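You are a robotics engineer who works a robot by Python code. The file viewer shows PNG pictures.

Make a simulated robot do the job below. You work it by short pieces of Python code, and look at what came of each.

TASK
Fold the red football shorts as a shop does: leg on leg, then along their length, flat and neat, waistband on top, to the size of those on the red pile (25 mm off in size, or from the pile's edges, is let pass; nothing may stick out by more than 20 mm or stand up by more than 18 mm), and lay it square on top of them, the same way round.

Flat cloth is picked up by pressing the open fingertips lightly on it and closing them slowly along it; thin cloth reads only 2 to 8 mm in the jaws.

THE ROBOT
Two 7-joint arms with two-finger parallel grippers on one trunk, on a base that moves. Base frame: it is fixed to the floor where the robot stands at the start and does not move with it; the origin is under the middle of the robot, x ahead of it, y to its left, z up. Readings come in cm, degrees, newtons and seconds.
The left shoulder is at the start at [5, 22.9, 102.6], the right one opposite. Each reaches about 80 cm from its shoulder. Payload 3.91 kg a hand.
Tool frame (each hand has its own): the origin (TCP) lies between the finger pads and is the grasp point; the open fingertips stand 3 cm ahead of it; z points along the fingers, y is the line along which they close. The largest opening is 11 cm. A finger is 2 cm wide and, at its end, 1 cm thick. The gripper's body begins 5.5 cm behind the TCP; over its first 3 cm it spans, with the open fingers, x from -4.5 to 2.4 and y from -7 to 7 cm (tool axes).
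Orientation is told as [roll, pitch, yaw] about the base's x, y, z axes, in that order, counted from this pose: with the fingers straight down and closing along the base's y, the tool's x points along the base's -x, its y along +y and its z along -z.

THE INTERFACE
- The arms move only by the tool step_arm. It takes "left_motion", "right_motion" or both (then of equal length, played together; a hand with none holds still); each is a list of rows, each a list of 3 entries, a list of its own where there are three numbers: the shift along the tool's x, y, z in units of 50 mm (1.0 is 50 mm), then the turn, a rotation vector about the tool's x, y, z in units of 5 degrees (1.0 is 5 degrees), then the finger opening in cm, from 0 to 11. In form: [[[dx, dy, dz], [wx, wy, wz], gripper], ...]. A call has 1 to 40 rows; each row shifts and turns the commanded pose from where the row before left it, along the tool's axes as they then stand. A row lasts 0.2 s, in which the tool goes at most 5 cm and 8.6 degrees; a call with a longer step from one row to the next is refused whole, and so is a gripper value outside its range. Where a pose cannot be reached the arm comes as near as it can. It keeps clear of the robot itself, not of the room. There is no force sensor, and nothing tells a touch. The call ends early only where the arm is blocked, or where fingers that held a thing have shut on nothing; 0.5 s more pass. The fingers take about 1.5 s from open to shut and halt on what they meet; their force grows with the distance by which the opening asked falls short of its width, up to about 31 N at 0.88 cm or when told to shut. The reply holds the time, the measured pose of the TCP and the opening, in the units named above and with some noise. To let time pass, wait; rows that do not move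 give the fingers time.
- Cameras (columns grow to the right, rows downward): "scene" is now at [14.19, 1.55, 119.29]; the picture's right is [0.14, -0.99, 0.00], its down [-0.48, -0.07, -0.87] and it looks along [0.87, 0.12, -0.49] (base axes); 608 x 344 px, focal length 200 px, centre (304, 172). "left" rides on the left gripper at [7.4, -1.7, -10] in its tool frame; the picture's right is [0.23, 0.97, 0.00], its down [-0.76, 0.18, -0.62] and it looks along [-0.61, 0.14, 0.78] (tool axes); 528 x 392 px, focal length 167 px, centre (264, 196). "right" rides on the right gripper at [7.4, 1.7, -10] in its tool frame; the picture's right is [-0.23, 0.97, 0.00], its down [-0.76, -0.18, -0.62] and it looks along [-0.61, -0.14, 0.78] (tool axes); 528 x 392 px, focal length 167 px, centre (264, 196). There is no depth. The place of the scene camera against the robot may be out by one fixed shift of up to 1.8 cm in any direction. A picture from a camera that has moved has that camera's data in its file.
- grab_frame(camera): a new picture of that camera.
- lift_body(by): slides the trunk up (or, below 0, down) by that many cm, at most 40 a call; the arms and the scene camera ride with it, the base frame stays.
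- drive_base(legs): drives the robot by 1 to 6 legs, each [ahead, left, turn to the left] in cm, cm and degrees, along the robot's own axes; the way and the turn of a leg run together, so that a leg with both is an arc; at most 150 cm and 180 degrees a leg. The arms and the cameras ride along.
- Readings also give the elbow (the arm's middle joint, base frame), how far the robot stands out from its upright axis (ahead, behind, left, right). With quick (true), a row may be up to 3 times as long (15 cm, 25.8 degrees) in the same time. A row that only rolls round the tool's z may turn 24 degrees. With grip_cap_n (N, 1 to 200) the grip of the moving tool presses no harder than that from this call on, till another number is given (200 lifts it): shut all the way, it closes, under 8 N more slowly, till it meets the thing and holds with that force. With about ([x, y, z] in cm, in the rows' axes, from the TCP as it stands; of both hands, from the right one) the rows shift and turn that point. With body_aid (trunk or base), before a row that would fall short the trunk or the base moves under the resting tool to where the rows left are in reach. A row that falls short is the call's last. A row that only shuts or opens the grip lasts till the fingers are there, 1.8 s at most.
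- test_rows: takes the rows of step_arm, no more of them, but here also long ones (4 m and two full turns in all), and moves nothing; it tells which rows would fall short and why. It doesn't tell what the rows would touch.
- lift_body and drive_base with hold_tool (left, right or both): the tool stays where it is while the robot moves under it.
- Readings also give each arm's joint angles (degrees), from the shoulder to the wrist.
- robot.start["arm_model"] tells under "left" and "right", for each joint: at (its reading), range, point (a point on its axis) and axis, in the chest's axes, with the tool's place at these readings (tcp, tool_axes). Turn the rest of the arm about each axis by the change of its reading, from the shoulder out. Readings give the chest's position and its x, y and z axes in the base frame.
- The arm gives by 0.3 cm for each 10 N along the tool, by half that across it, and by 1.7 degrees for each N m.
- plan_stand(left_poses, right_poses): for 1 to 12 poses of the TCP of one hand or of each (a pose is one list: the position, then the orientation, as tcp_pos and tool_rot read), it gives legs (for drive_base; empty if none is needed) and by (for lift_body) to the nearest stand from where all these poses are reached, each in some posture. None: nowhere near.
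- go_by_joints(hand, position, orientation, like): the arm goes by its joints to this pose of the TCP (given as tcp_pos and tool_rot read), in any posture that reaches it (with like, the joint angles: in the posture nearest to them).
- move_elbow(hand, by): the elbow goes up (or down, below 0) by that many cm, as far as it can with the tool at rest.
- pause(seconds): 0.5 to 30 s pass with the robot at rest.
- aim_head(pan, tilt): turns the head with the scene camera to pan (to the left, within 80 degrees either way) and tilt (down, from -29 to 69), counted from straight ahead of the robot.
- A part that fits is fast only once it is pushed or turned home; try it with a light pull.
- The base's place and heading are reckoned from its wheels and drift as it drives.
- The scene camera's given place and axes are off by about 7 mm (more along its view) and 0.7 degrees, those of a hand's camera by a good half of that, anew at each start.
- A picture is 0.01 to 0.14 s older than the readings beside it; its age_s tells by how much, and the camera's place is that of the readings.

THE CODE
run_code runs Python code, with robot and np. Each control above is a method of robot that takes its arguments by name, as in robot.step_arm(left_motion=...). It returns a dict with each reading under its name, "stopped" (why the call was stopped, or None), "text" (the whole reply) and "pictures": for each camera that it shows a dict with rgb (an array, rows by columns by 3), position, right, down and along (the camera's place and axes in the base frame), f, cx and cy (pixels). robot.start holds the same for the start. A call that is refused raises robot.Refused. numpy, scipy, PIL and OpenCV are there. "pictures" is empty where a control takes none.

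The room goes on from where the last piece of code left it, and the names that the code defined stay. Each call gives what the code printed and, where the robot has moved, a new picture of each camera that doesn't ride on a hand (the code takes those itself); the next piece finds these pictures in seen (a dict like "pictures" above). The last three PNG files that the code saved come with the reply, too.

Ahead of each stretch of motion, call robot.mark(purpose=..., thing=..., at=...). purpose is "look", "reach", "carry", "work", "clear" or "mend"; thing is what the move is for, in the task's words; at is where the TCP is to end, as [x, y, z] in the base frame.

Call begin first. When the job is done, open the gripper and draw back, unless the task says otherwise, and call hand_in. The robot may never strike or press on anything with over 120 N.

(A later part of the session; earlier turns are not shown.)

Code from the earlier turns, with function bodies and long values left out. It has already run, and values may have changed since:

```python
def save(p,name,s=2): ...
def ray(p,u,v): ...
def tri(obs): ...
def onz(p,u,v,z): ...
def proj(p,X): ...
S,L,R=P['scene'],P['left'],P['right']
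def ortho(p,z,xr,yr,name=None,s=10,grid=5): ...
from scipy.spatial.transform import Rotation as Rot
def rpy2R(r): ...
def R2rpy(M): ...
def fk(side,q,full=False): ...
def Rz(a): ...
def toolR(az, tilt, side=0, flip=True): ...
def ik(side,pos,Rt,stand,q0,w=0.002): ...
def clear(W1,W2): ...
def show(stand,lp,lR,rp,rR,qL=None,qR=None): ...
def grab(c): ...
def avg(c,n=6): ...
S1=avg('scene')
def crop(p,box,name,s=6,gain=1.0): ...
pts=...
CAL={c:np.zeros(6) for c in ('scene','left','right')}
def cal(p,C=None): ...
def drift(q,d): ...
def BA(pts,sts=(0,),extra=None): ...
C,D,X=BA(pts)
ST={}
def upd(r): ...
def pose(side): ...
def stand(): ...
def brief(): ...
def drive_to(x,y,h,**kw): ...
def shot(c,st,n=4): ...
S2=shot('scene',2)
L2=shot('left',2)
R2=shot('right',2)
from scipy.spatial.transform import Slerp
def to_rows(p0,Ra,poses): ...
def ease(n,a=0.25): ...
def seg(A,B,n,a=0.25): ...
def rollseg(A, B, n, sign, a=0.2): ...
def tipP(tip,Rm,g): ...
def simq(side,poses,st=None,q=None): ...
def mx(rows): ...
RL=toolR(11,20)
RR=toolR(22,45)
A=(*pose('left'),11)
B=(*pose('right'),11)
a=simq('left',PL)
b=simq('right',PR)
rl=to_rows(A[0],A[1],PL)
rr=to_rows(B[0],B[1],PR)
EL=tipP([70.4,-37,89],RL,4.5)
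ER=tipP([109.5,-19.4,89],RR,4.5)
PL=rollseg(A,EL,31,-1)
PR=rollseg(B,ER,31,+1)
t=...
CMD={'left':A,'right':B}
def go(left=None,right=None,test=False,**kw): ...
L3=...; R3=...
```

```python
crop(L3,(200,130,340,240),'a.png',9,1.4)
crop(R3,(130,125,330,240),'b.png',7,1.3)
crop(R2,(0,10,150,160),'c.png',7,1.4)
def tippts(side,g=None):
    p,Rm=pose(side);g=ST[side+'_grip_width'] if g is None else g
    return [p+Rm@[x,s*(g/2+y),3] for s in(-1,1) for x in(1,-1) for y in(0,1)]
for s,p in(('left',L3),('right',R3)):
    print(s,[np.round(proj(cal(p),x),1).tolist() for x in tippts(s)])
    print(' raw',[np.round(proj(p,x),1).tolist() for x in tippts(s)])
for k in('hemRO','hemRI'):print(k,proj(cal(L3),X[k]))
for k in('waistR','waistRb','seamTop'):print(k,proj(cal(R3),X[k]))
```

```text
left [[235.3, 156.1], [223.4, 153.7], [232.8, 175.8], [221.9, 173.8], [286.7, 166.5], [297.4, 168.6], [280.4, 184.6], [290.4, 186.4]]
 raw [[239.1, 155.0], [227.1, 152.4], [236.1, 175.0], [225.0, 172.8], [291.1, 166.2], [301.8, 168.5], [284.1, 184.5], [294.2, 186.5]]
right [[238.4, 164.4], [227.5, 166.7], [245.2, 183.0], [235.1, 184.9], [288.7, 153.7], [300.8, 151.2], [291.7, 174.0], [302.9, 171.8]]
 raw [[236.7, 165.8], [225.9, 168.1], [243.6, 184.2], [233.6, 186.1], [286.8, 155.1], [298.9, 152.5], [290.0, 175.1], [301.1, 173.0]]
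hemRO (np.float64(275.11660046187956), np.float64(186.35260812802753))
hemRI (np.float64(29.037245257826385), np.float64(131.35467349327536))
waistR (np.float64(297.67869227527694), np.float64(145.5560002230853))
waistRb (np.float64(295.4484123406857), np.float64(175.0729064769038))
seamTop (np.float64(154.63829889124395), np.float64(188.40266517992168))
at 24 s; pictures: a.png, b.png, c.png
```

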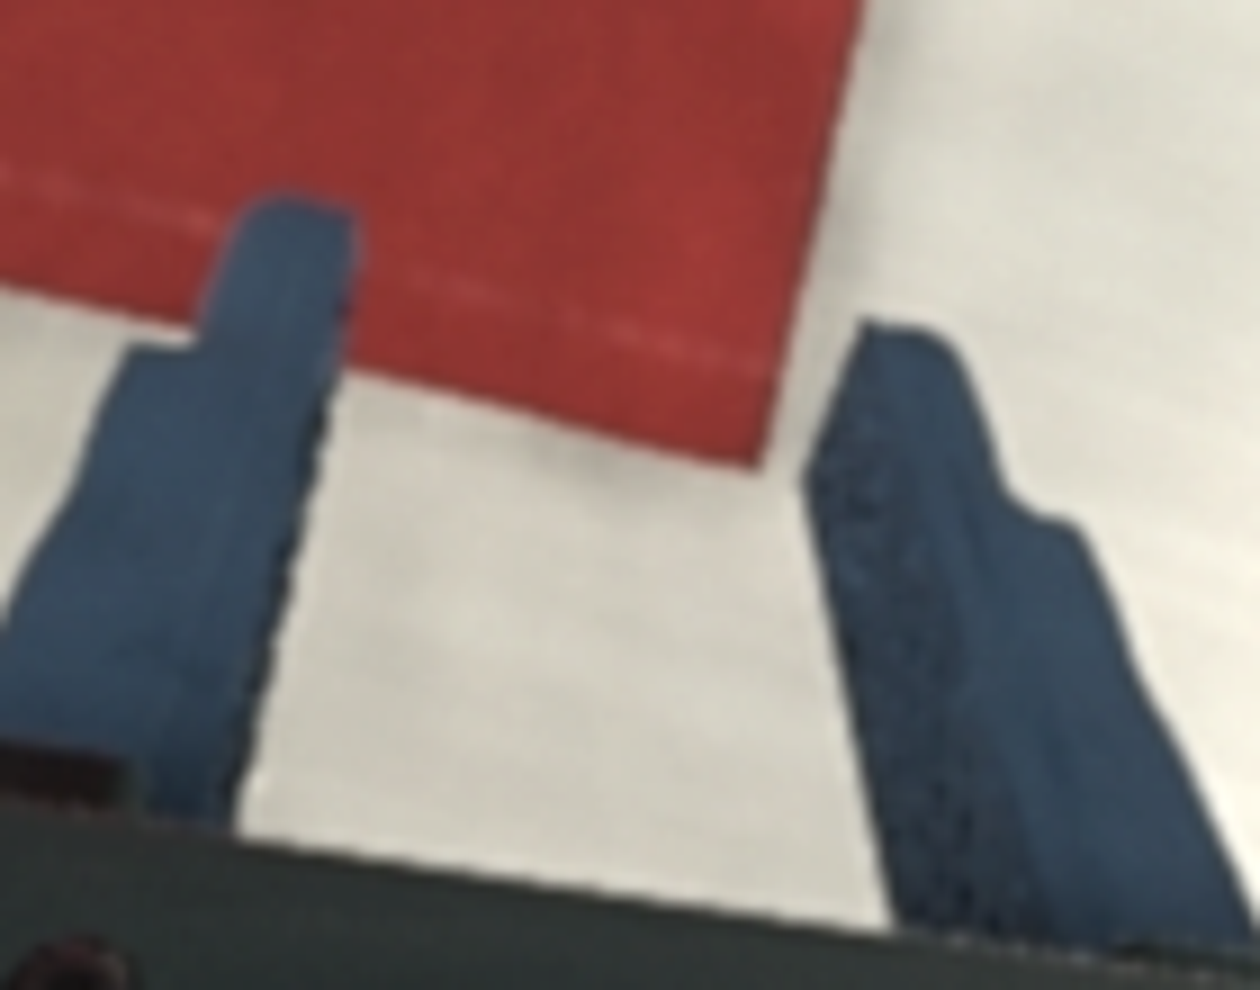

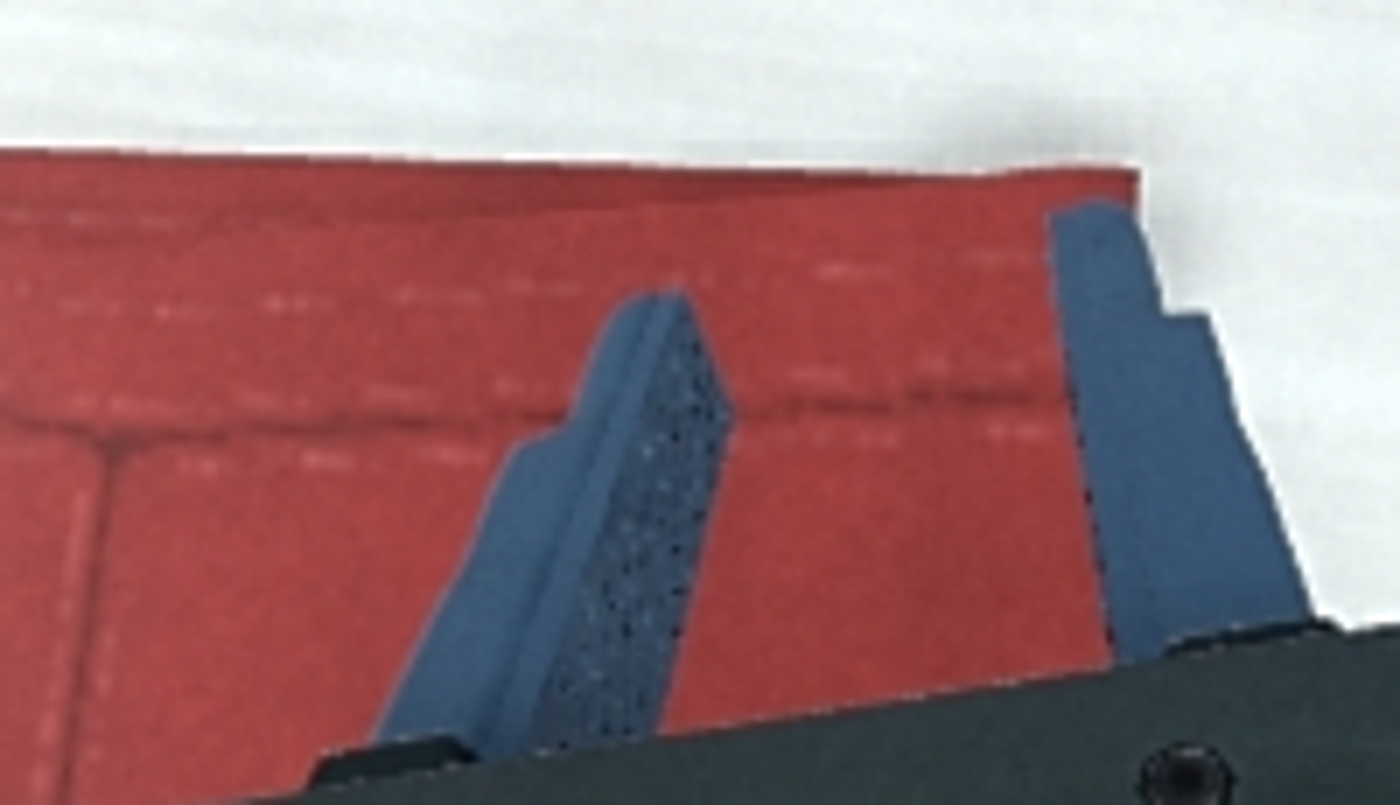

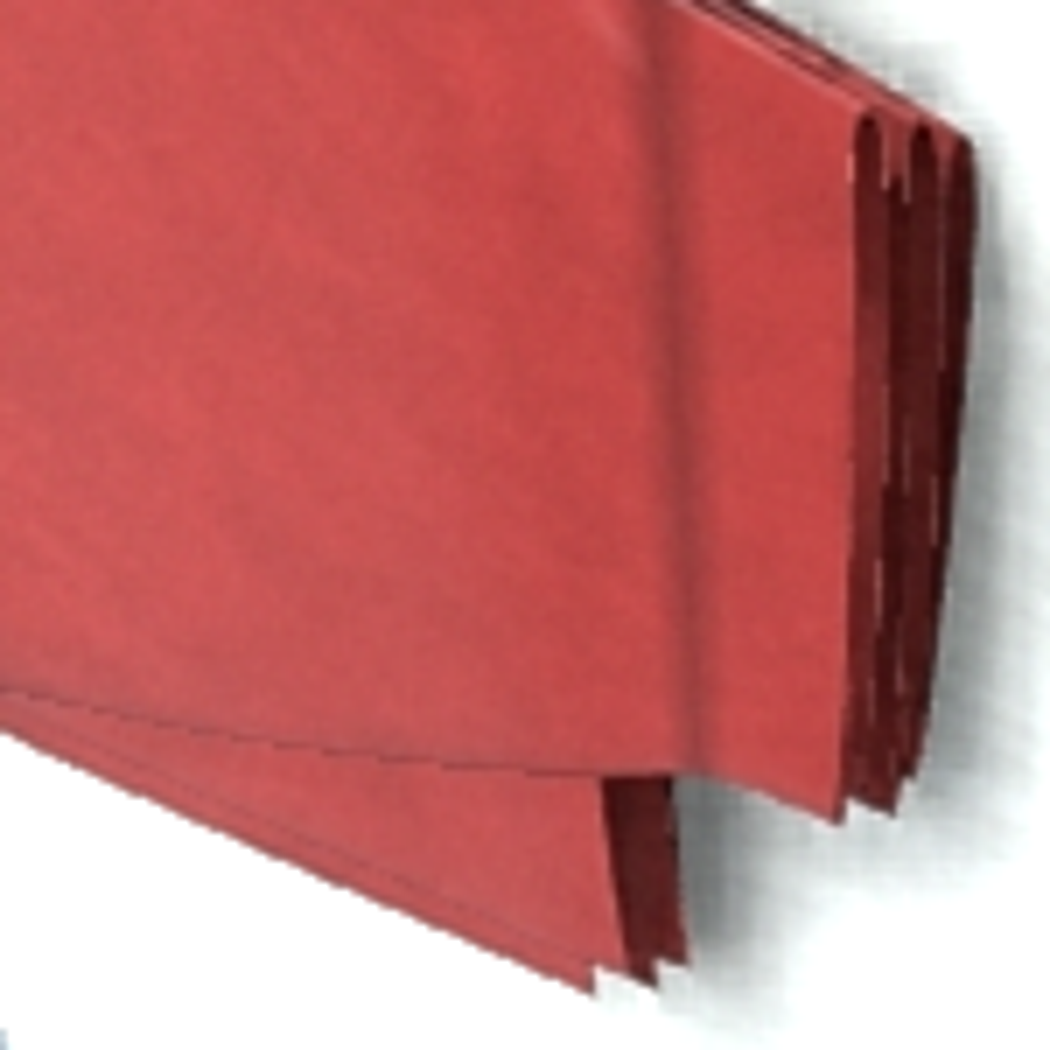

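```python
pts['hemRO']+=[(L3,284.8,182.2),(L2,150.3,11.5),(R2,277.8,58),(S2,302.2,229.5)]
pts['hemRI']+=[(L3,32.7,121),(L2,252.5,126.3),(R2,383,116),(S2,190.3,211.5)]
pts['hemLI']+=[(L2,270,145),(R2,403.7,127.3),(S2,165.8,206.7)]
pts['hemLO']+=[(L2,318.3,199.5),(R2,474.5,166),(S2,69.3,190.3)]
pts['crotch']+=[(L2,219.5,174)]
pts['waistR']+=[(R3,292.8,149.1),(L2,120.3,186.7),(S2,295,111.8)]
pts['seamTop']+=[(R3,146,188.3)]
pts['waistL']=[(R3,34.5,141.8),(S1,123.6,132.1),(S2,202,102)]
pts['waistO']+=[(R2,119.7,128)]
pts['topNL']+=[(R2,123,26)]
pts['botNL']+=[(R2,139,30.5),(L3,464,179.5)]
pts['pileHem']=[(R2,85,152.5),(S1,363.3,128.3),(S,497.25,145.6)]
pts['tabC']+=[(L3,502,318.5)]
tipobs=[]
def addtip(p,side,rd,obs):
    P0=np.array(rd[side+'_tcp_pos']);Rm=rpy2R(rd[side+'_tool_rot']);g=rd[side+'_grip_width']
    for (s,x,u,v) in obs:tipobs.append((p,P0,Rm,g,s,x,u,v))
addtip(L3,'left',dict(ST),[(-1,1,239.4,153.1),(1,1,296.1,165.6),(1,-1,289.2,183.3)])
addtip(R3,'right',dict(ST),[(-1,1,227.1,166.1),(-1,-1,235,184.3),(1,1,279.6,155.7)])
addtip(L,'left',robot.start,[(-1,1,199,145.5),(1,1,329.5,173.5),(1,-1,322,190)])
addtip(R,'right',robot.start,[(-1,1,193,174.3),(-1,-1,202.7,191),(1,1,321,147.5)])
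def extra(C,D,X):
    r=[]
    for p,P0,Rm,g,s,x,u,v in tipobs:
        a=proj(cal(p,C),P0+Rm@[x*.95,s*(g/2+.1),3]);r+=[(a[0]-u)/1.,(a[1]-v)/1.]
    return r
L3['st']='L3';R3['st']='R3'
def drift(q,d):
    q=dict(q)
    if isinstance(q['st'],str): q['position']=q['position']+np.array(d)*.4;return q
    Rm=Rz(d[2]);q['position']=Rm@q['position']+[d[0],d[1],0]
    for k in ('right','down','along'):q[k]=Rm@q[k]
    return q
C,D,X=BA(pts,sts=(0,1,'L3','R3'),extra=extra)
for k in C:print(k,C[k].round(2))
print(D);print(np.round(extra(C,D,X),1))
for k in X:print(k,X[k].round(2))
```

```text
cost 42.736220037220484
scene [ 0.18  0.14  0.1  -0.11 -0.23  0.01]
left [-0.12  0.02  0.25 -0.26 -0.11  0.67]
right [ 0.83 -0.16  0.18 -0.64 -0.56 -0.24]
{0: array([ 0.62744104, -1.05198855, -0.04759921]), 1: array([ 0.2787061 ,  0.51635924, -0.190244  ]), 'L3': array([-0.73369262,  0.88339105,  0.59232706]), 'R3': array([ 0.44125788, -0.88747232, -1.18697981])}
[-0.7  0.6 -2.2 -0.6 -2.  -0.5  0.5 -0.2  0.  -0.8  0.6 -0.9  1.7  1.6
  0.8 -0.3 -0.8 -0.  -0.1  0.5 -0.1  0.3  0.2  0.3]
topNL [ 78.45 -65.21  86.34]
topNR [ 79.91 -91.46  86.79]
waistO [ 97.5  -65.03  86.38]
farR [106.21 -90.61  87.07]
botNL [ 78.47 -64.81  82.71]
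botNR [ 79.06 -91.18  83.49]
hemRO [ 68.7  -40.58  83.06]
hemRI [ 64.77 -12.86  82.66]
hemLI [63.77 -6.14 82.77]
hemLO [59.73 21.21 83.16]
crotch [82.73 -6.97 82.9 ]
seamTop [105.27  -3.43  82.74]
waistR [113.92 -22.07  83.21]
waistRb [110.52 -22.57  82.73]
notchR [ 86.87 -34.9   82.67]
tabC [ 58.41 -98.    82.63]
waistL [108.17  15.88  84.42]
pileHem [109.44 -72.95  85.64]
at 24 s; pictures: none, as the robot has not moved
```

```python
CAL.update(C)
EL=tipP([71.8,-37.3,84.0],RL,4.5);ER=tipP([111,-19.1,84.6],RR,4.5)
robot.mark(purpose='reach',thing='red football shorts, right hem and waist corners',at=[float(x) for x in ER[0]])
r=go(seg(CMD['left'],EL,5),seg(CMD['right'],ER,5))
L4=shot('left','L3');R4=shot('right','R3')
crop(L4,(170,90,370,240),'a.png',6,1.4)
crop(R4,(150,90,350,240),'b.png',6,1.3)
print(proj(drift(cal(L4),D['L3']),X['hemRO']),proj(drift(cal(R4),D['R3']),X['waistR']))
```

```text
left off [0.02 0.03 0.05] [-0.   0.1 -0.3] grip 4.56 tip [ 71.81 -37.28  84.05]
right off [-0.07 -0.01  0.05] [-0.   0.1  0.2] grip 4.4 tip [110.92 -19.1   84.64]
(np.float64(285.5645547062774), np.float64(205.4164459953074)) (np.float64(292.91863798704213), np.float64(147.92764283546117))
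at 25 s; pictures: scene, a.png, b.png
```

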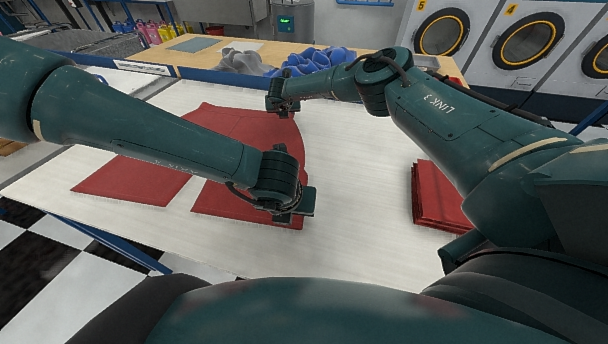

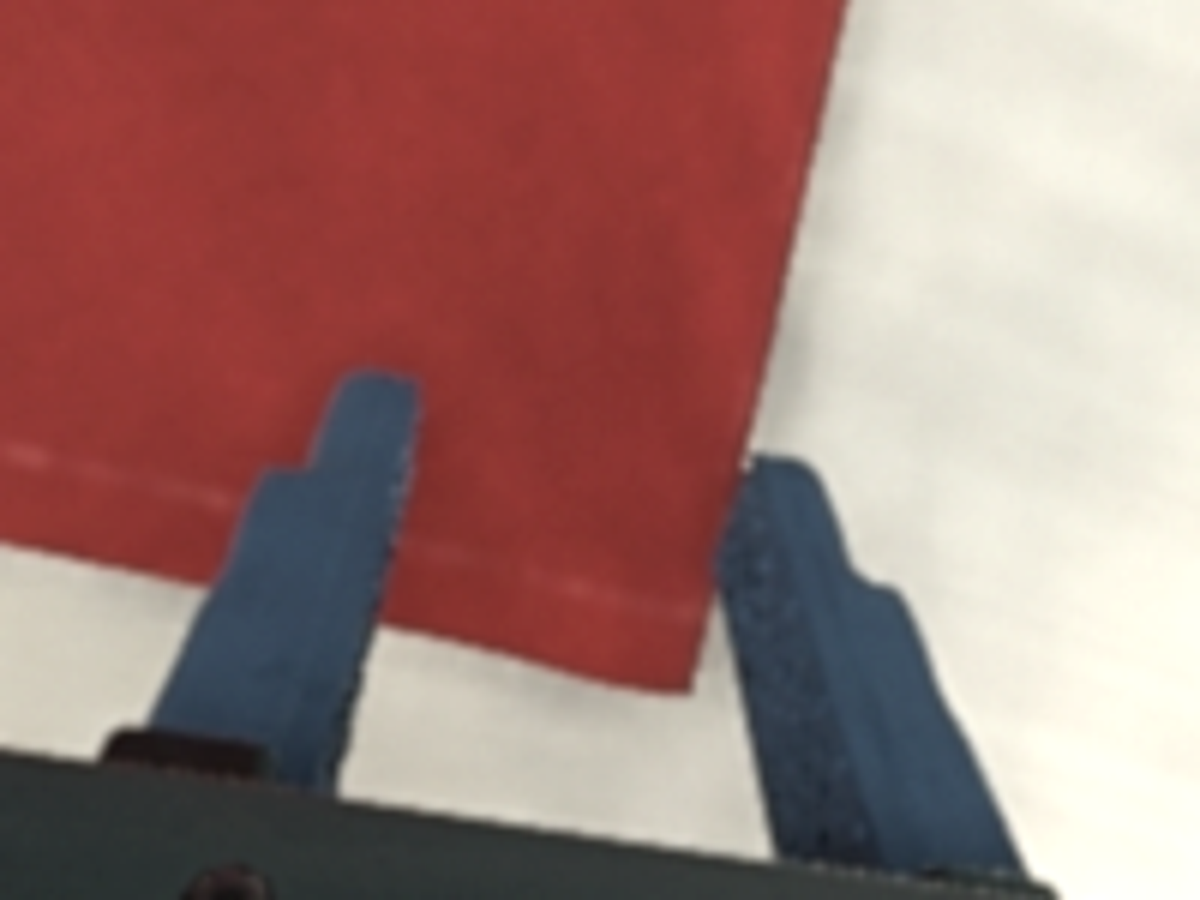

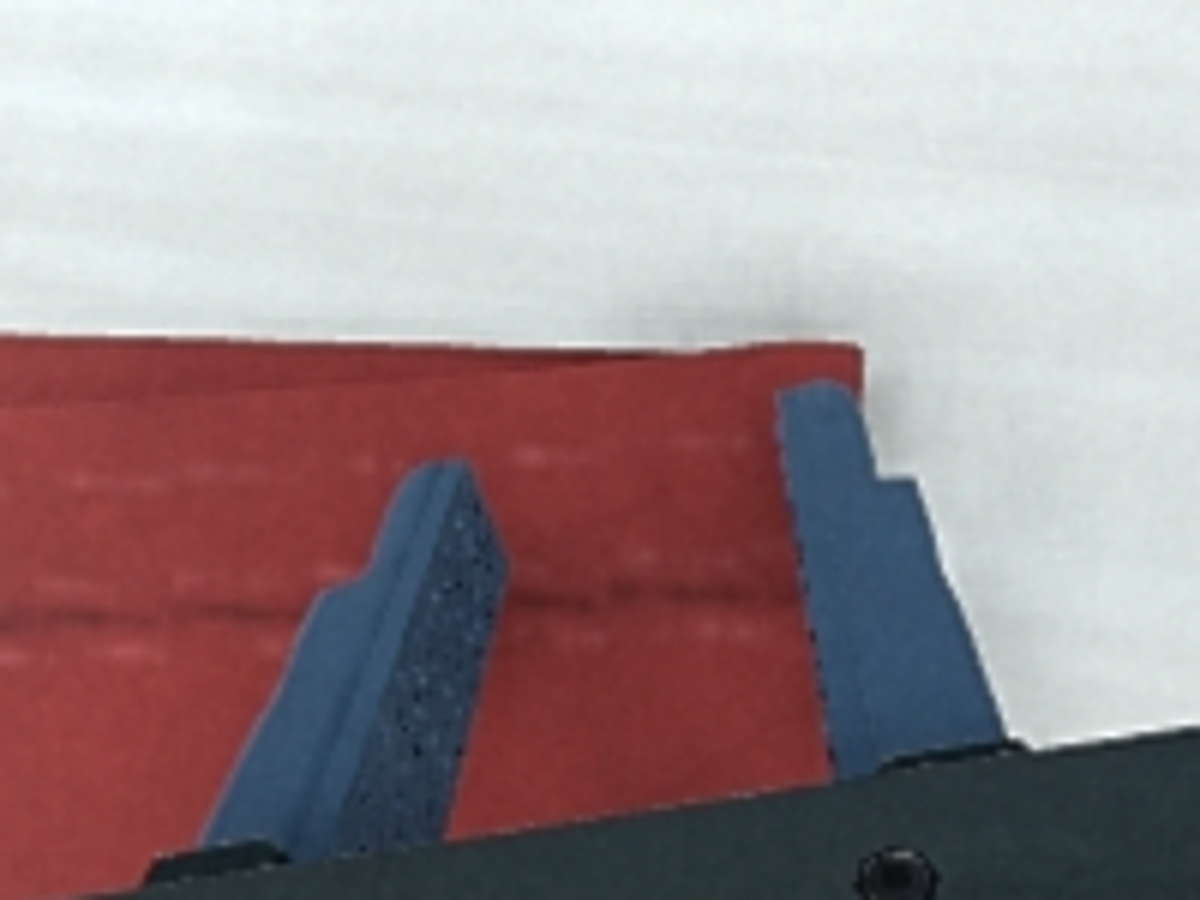

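```python
def sh(Pq,d,g=None): return (Pq[0]+np.array(d,float),Pq[1],Pq[2] if g is None else g)
def offz(s): return pose(s)[0][2]-CMD[s][0][2]
r=go(seg(CMD['left'],sh(CMD['left'],[-.1,.5,-.6]),2),seg(CMD['right'],sh(CMD['right'],[0,0,-.5]),2))
for i in range(5):
    m={s:[sh(CMD[s],[0,0,-.3])] for s in('left','right') if offz(s)<0.13}
    if not m:break
    r=go(**m)
L4=shot('left','L3');R4=shot('right','R3')
crop(L4,(170,90,370,240),'a.png',6,1.4)
crop(R4,(150,90,350,240),'b.png',6,1.3);brief()
```

```text
left off [-0.03  0.04 -0.02] [-0.   0.1 -0.3] grip 4.56 tip [ 71.66 -36.77  83.38]
right off [-0.04  0.   -0.06] [-0.   0.1  0.2] grip 4.4 tip [110.95 -19.09  84.03]
left off [0.03 0.03 0.07] [-0.1  0.1 -0.3] grip 4.56 tip [ 71.72 -36.79  83.17]
right off [-0.02 -0.02 -0.05] [-0.   0.1  0.2] grip 4.4 tip [110.97 -19.11  83.74]
left off [0.03 0.05 0.06] [-0.1  0.1 -0.3] grip 4.56 tip [ 71.72 -36.77  82.86]
right off [-0.01  0.   -0.02] [-0.   0.1  0.2] grip 4.4 tip [110.98 -19.09  83.47]
left off [-0.01  0.01  0.08] [-0.1  0.1 -0.3] grip 4.56 tip [ 71.68 -36.81  82.58]
right off [-0.04  0.01  0.16] [0.1 0.  0.2] grip 4.38 tip [110.95 -19.08  83.36]
left off [-0.01 -0.01  0.18] [ 0.2 -0.1  0.1] grip 4.56 tip [ 71.69 -36.8   82.38]
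left [70.68, -37.01, 85.2] [-0.2, 20.1, -169.0] grip 4.56 q [108.6, -10.2, -122.2, 105.9, -104.7, 49.4, 91.0] elb [51.91, -17.89, 121.19]
right [108.98, -19.89, 85.46] [-0.1, 45.1, -157.9] grip 4.38 q [87.1, 15.4, -121.3, 42.9, -115.1, 42.1, 74.5] elb [83.9, -49.79, 110.0]
base [38.04, -52.53, 43.4] chest [38.03, -52.7, 112.62] t 28.2 stopped None
at 28 s; pictures: scene, a.png, b.png
```

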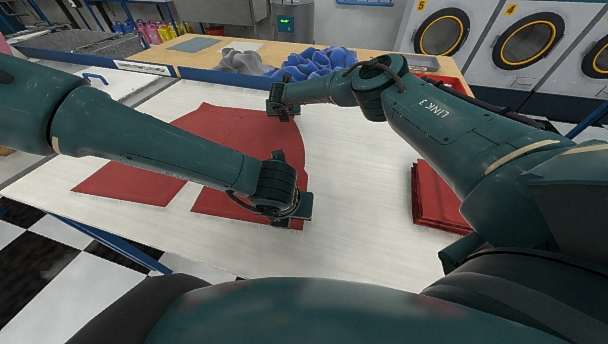

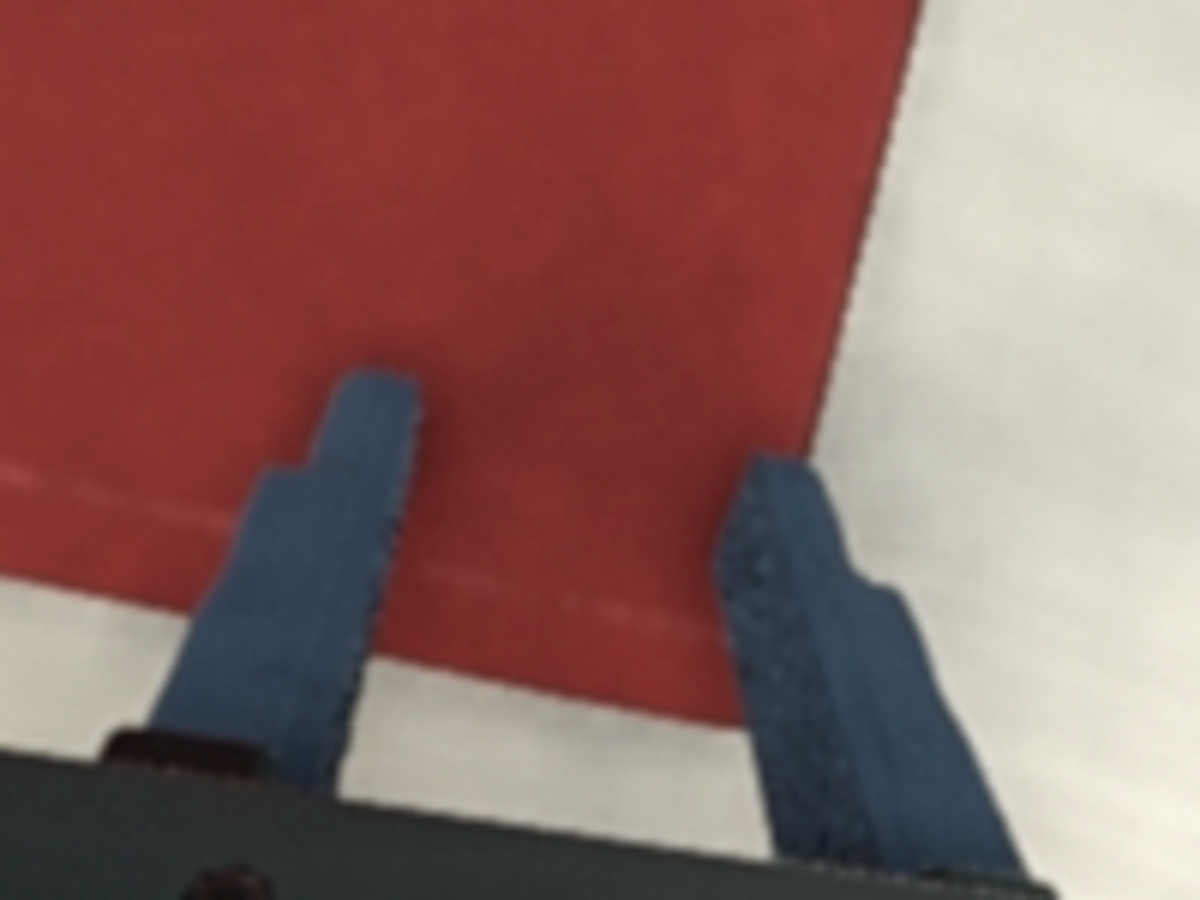

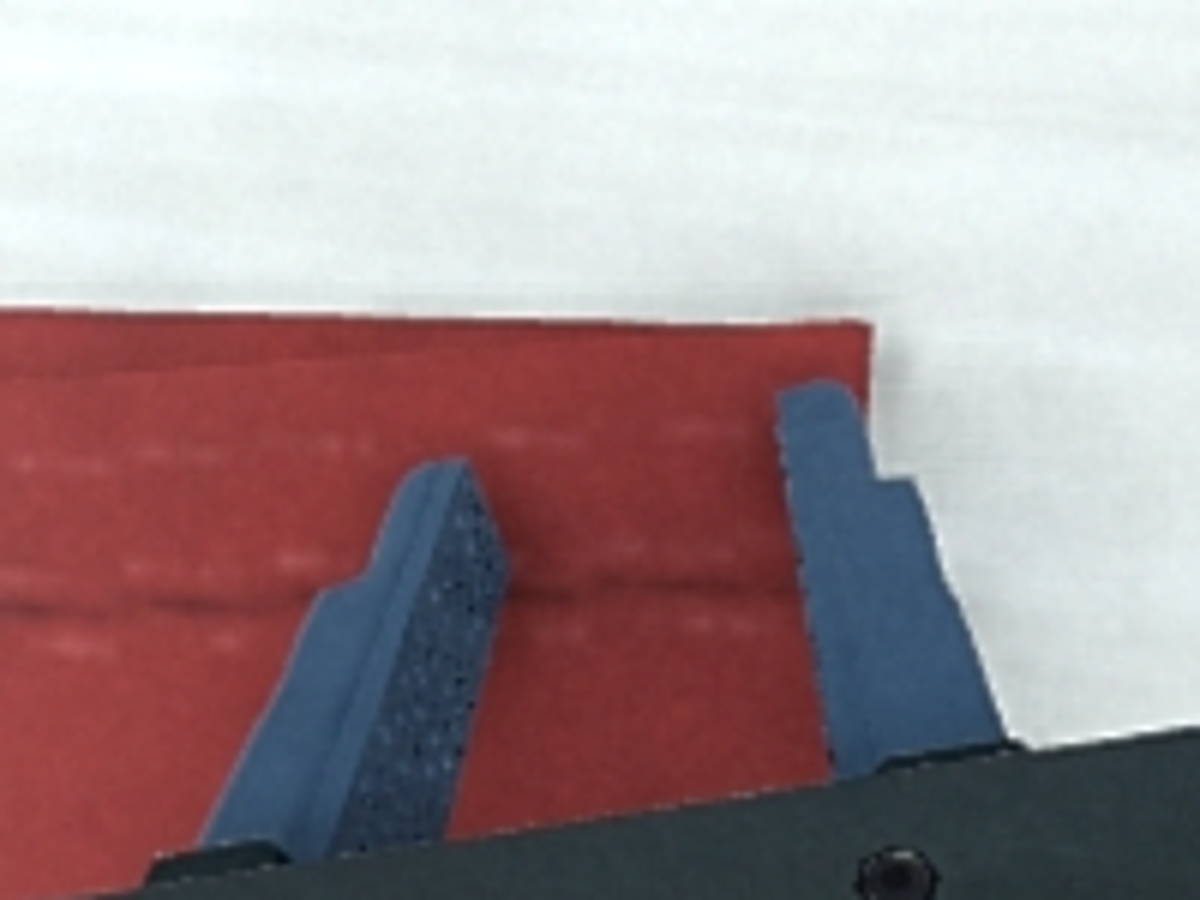

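```python
def pinch(side,d,g0,n=8,dz=-0.05):
    P0=CMD[side];out=[]
    gs=list(np.linspace(g0,1.3,n))[1:]+[0,0,0]
    for i,g in enumerate(gs):
        f=(g0-max(g,0.5))/2 if i!=n-1 else (g0-0.9)/2
        out.append((P0[0]+np.array(d,float)*f+[0,0,dz],P0[1],g))
    return out
vL=Rz(11)@[0,1,0];vR=Rz(22)@[0,1,0]
robot.mark(purpose='work',thing='red football shorts, pinch the right hem and waist corners',at=[float(x) for x in CMD['right'][0]+vR*1.6])
r=go(pinch('left',vL*.8,4.5),pinch('right',vR*.8,4.5))
L5=shot('left','L3');R5=shot('right','R3')
crop(L5,(170,90,370,240),'a.png',6,1.4)
crop(R5,(150,90,350,240),'b.png',6,1.3);brief()
```

```text
left off [-0.03 -0.16  0.21] [-0.1 -0.3 -0.3] grip 0.22 tip [ 71.38 -35.41  82.37]
right off [-0.06 -0.06  0.17] [ 0.1 -0.1  0.2] grip 0.62 tip [110.34 -17.67  83.32]
left [70.36, -35.59, 85.18] [0.2, 20.3, -169.2] grip 0.22 q [108.7, -7.6, -123.1, 107.1, -105.8, 48.2, 89.9] elb [51.09, -16.7, 121.4]
right [108.37, -18.47, 85.44] [-0.1, 45.1, -157.9] grip 0.62 q [85.9, 12.3, -120.4, 38.6, -113.8, 42.4, 72.5] elb [82.98, -48.5, 109.4]
base [38.04, -52.53, 43.4] chest [37.98, -52.71, 112.62] t 30.9 stopped None
at 31 s; pictures: scene, a.png, b.png
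```

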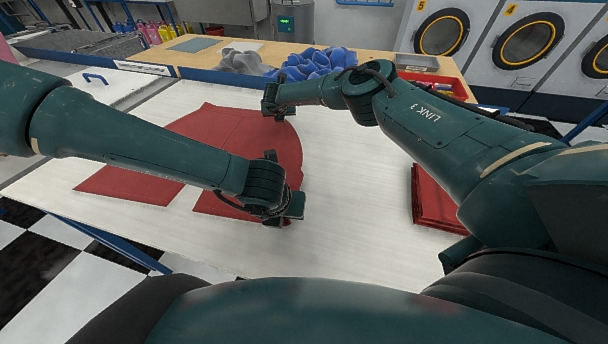

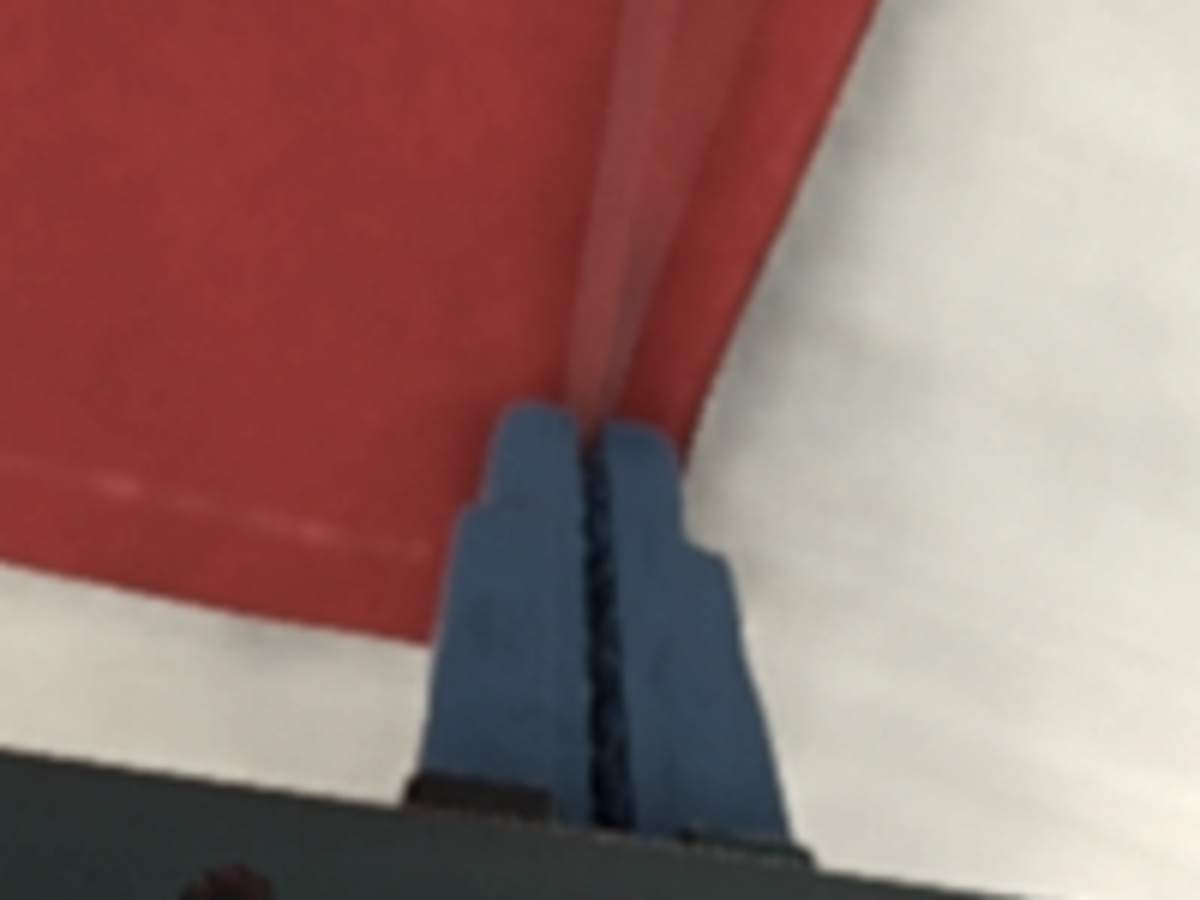

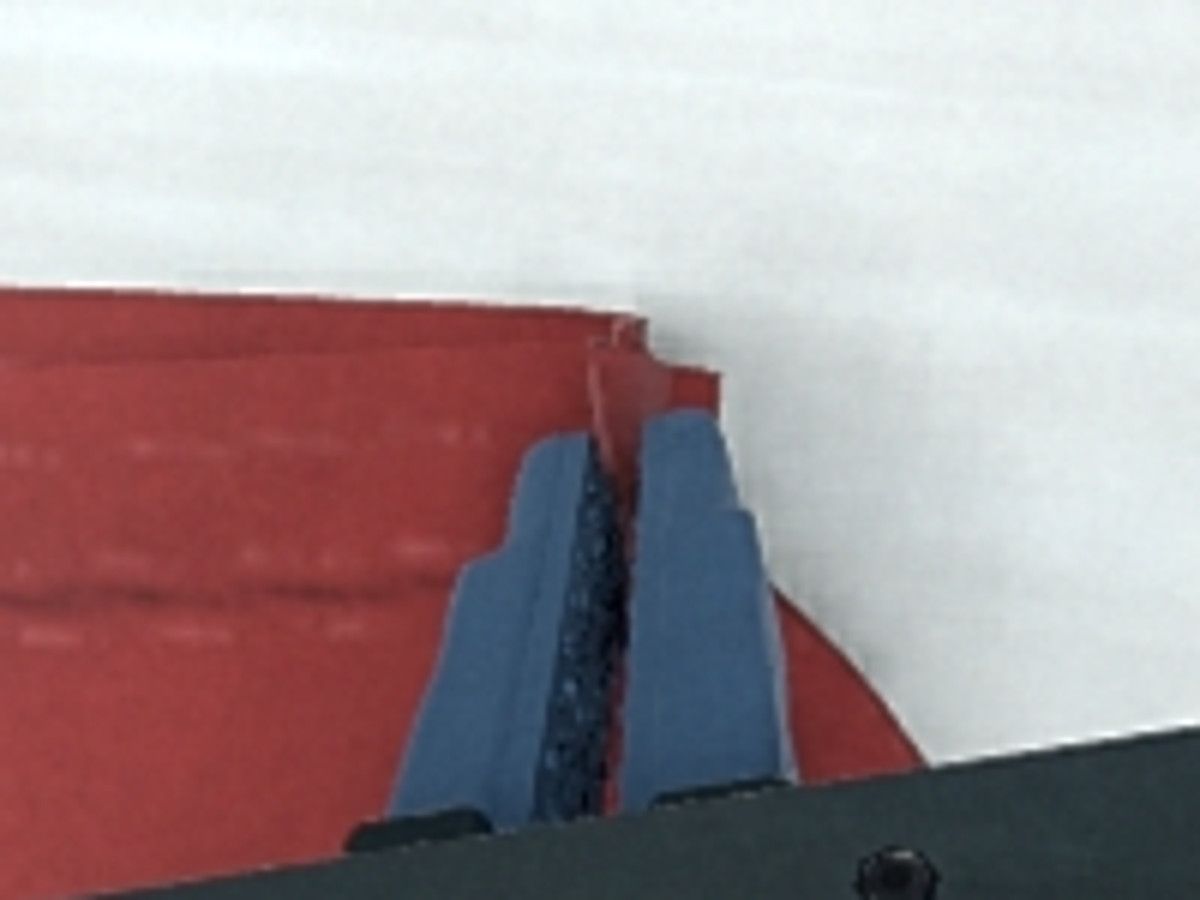

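```python
import time
def legs2pose(legs):
    x,y,h=ST['robot x, y, heading']
    for a,l,t in legs:
        tt=np.radians(t);d=np.array([a,l],float)
        if abs(tt)>1e-6:d=np.array([[np.sin(tt),-(1-np.cos(tt))],[1-np.cos(tt),np.sin(tt)]])/tt@d
        d=Rz(h)@[d[0],d[1],0];x+=d[0];y+=d[1];h+=t
    return x,y,h
edge=lambda y:53.5-0.044*y
rng=np.random.default_rng(0);res=[];t0=time.time()
while time.time()-t0<50 and len(res)<80:
    x=rng.uniform(104,120);y=rng.uniform(-50,20);s=rng.choice(['left','right'])
    r=robot.plan_stand(**{s+'_poses':[[x,y,86,0,-45,0]]})
    if r.get('legs') is not None:
        p=legs2pose(r['legs']);res.append((round(p[2]),round(edge(p[1])-p[0],1),round(p[1]),r['by']))
print(sorted(set(res)))
```

```text
[(-47, np.float64(18.5), -63, -20.0), (-47, np.float64(19.6), -5, -10.0), (-47, np.float64(19.6), -5, 0.0), (-47, np.float64(20.4), -15, -10.0), (-47, np.float64(21.2), -26, -10.0), (-17, np.float64(16.2), -31, -10.0), (-17, np.float64(16.2), -31, 0.0), (-17, np.float64(17.0), -42, -10.0), (-17, np.float64(17.8), -53, -10.0), (-17, np.float64(17.8), -53, 0.0), (43, 17.8, -53, -10.0), (43, 17.8, -53, 0.0), (43, np.float64(19.6), -5, 0.0), (43, np.float64(20.4), -15, -10.0), (43, np.float64(21.2), -26, -10.0), (43, np.float64(21.2), -26, 0.0), (43, np.float64(21.9), -36, -10.0), (43, np.float64(21.9), -36, 0.0), (58, np.float64(20.4), -15, -10.0), (58, np.float64(20.4), -15, 0.0), (58, np.float64(21.2), -26, 0.0), (58, np.float64(21.9), -36, 0.0), (73, np.float64(17.0), -42, -20.0), (73, np.float64(17.8), -53, -20.0), (73, np.float64(18.9), 6, -20.0), (73, np.float64(19.6), -5, -10.0), (73, np.float64(19.6), -5, 0.0), (73, np.float64(20.4), -15, -10.0), (73, np.float64(20.4), -15, 0.0), (103, np.float64(17.0), -42, -20.0)]
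at 31 s; pictures: scene
```

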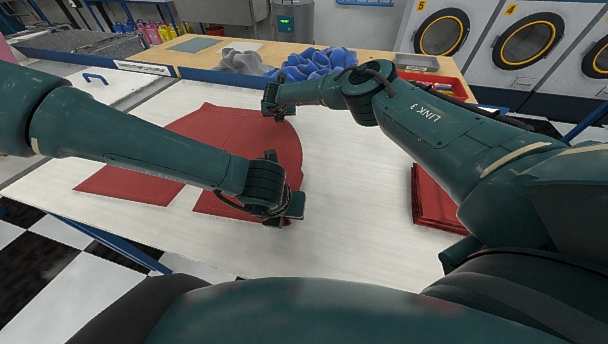

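```python
O=np.array([82.73,-6.97,0]);U=Rz(8.5)@[1,0,0];V=Rz(8.5)@[0,1,0]
def uv(p): d=np.array(p)-O;return np.round([d@U,d@V],2)
def W(u,v,z): return O+U*u+V*v+[0,0,z]
def tip(Pq): return Pq[0]+3*Pq[1][:,2]
print(uv(tip(CMD['left'])),uv(tip(CMD['right'])))
uL,vL0=uv(tip(CMD['left']));uR,vR0=uv(tip(CMD['right']))
def arc(u,v0,z0,v1,h1,o0,o1,n,g=0,u1=None):
    out=[];u1=u if u1 is None else u1
    th=np.arctan2(h1,-v1);r1=np.hypot(h1,v1)
    for t in ease(n):
        a=th*t;r=-v0+(r1+v0)*t
        out.append(tipP(W(u+(u1-u)*t,-r*np.cos(a),z0+r*np.sin(a)),toolR(*(np.array(o0)+(np.array(o1)-o0)*t)),g))
    return out
PL=arc(uL,vL0,82.3,-9,21.5,(11,20,0),(9,20,-18),16,u1=uL+.3)
PR=arc(uR,vR0,83.2,-9.3,8.5,(22,45,0),(31,52,0),16,u1=uR-.3)
t=go(PL,PR,test=True)
if 'every row' in t['text']:
    robot.mark(purpose='work',thing='red football shorts, fold leg on leg',at=[float(x) for x in PR[-1][0]])
    r=go(PL,PR);brief()
    save(grab('left'),'a.png');save(grab('right'),'b.png');save(grab('scene'),'c.png')
```

```text
[-15.39 -26.27] [ 25.79 -14.62]
every row is in reach [(np.float64(2.5), np.float64(1.5)), (np.float64(0.9), np.float64(1.0))]
left off [-0.01 -0.06 -0.01] [ 0.2 -0.2 -0.1] grip 0.22 tip [ 69.14 -18.15 103.79]
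right off [-0.12  0.03 -0.04] [0.1 0.3 0.1] grip 0.62 tip [109.18 -12.37  91.65]
left [67.98, -17.46, 106.47] [18.9, 19.2, -164.7] grip 0.22 q [115.8, 35.7, -102.9, 102.6, -64.1, 62.0, 31.5] elb [31.9, -4.2, 123.7]
right [107.17, -13.59, 93.51] [-0.3, 51.8, -149.1] grip 0.62 q [92.6, 11.5, -118.9, 42.3, -116.4, 40.2, 68.8] elb [82.81, -48.0, 113.12]
base [38.04, -52.53, 43.4] chest [38.06, -52.66, 112.65] t 34.6 stopped None
at 36 s; pictures: scene, a.png, b.png, c.png
```

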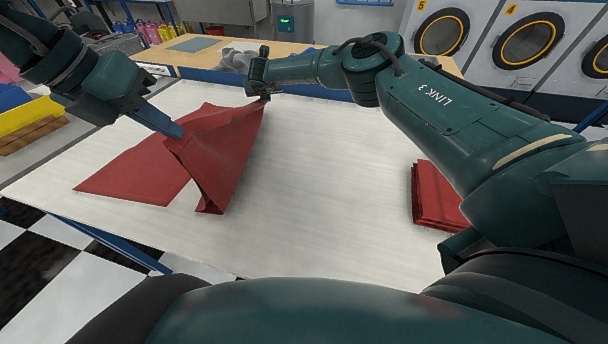

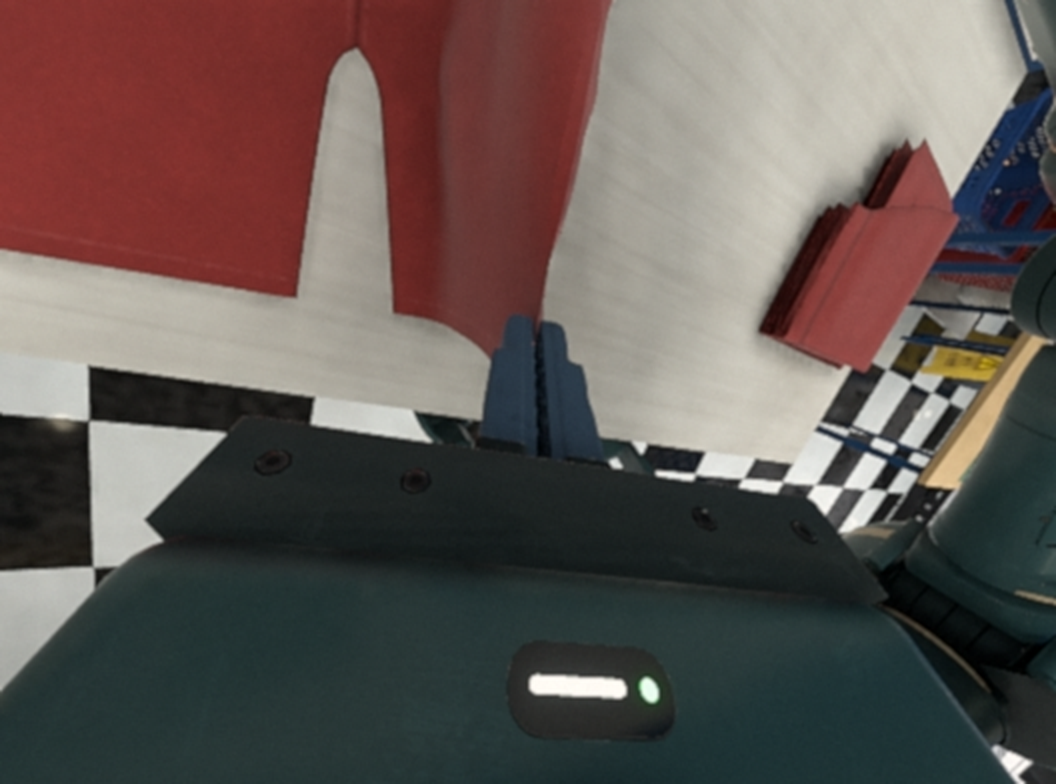

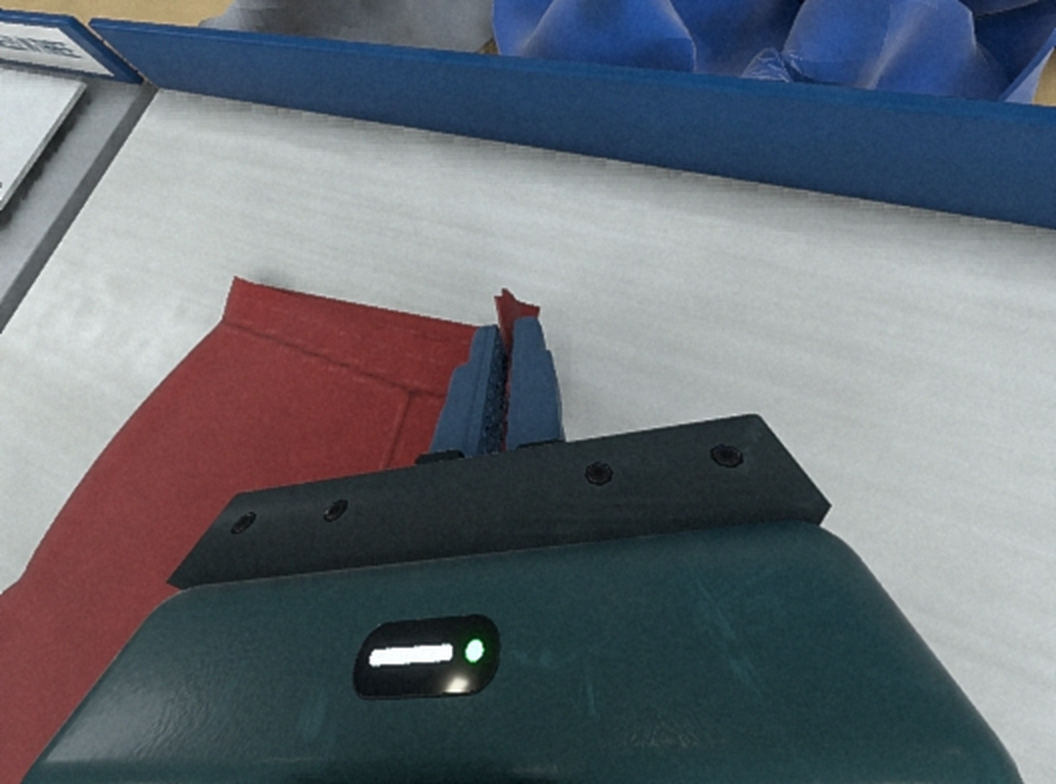

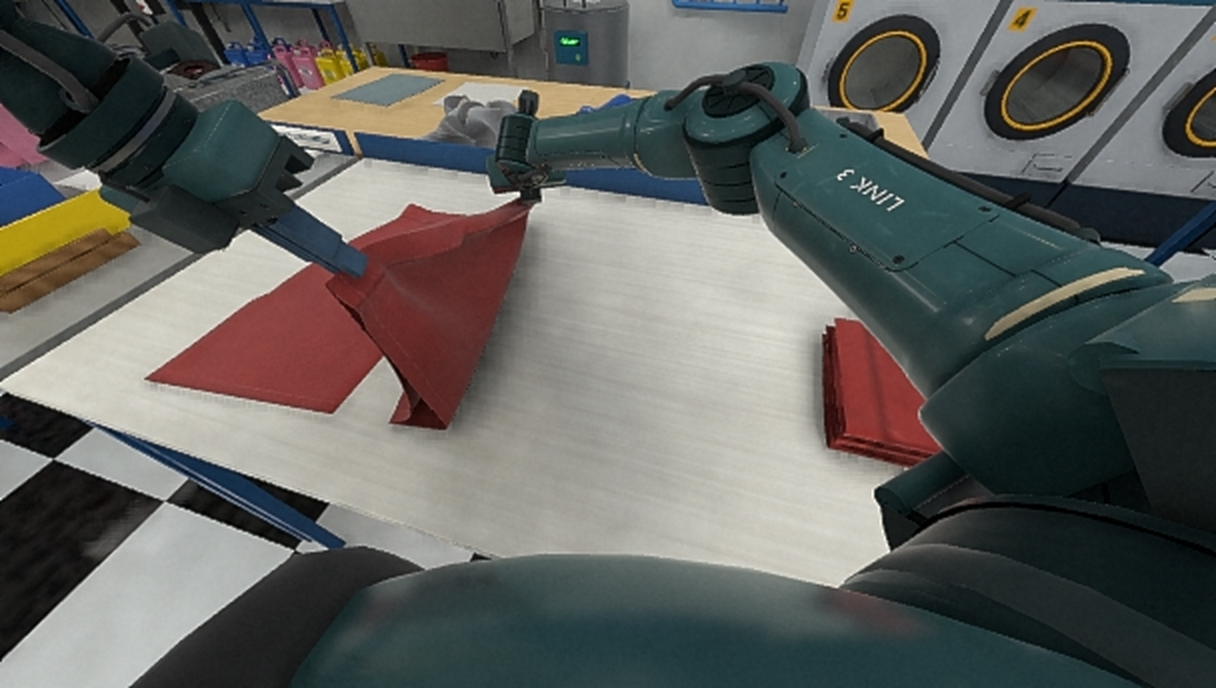

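```python
def resync():
    for s in('left','right'):CMD[s]=(*pose(s),CMD[s][2])
bx,by,bh=ST['robot x, y, heading']
robot.mark(purpose='work',thing='red football shorts, fold leg on leg',at=[float(x) for x in CMD['right'][0]+V*17.5])
r=drive_to(bx+V[0]*17.5,by+V[1]*17.5,bh);print(r['stopped']);brief();resync()
print(uv(tip(CMD['left'])),uv(tip(CMD['right'])))
save(grab('left'),'a.png');save(grab('right'),'b.png');save(grab('scene'),'c.png')
```

```text
None
left [65.29, 0.46, 106.52] [18.8, 19.2, -164.4] grip 0.22 q [115.8, 35.7, -102.9, 102.5, -64.0, 62.0, 31.4] elb [29.2, 13.59, 123.69]
right [104.48, 4.44, 93.5] [-0.2, 51.8, -148.9] grip 0.62 q [92.6, 11.5, -118.9, 42.3, -116.4, 40.2, 68.8] elb [80.19, -29.98, 113.11]
base [35.26, -35.08, 43.5] chest [35.5, -34.91, 112.67] t 37.5 stopped None
[-15.1    9.08] [25.37  8.99]
at 39 s; pictures: scene, a.png, b.png, c.png
```

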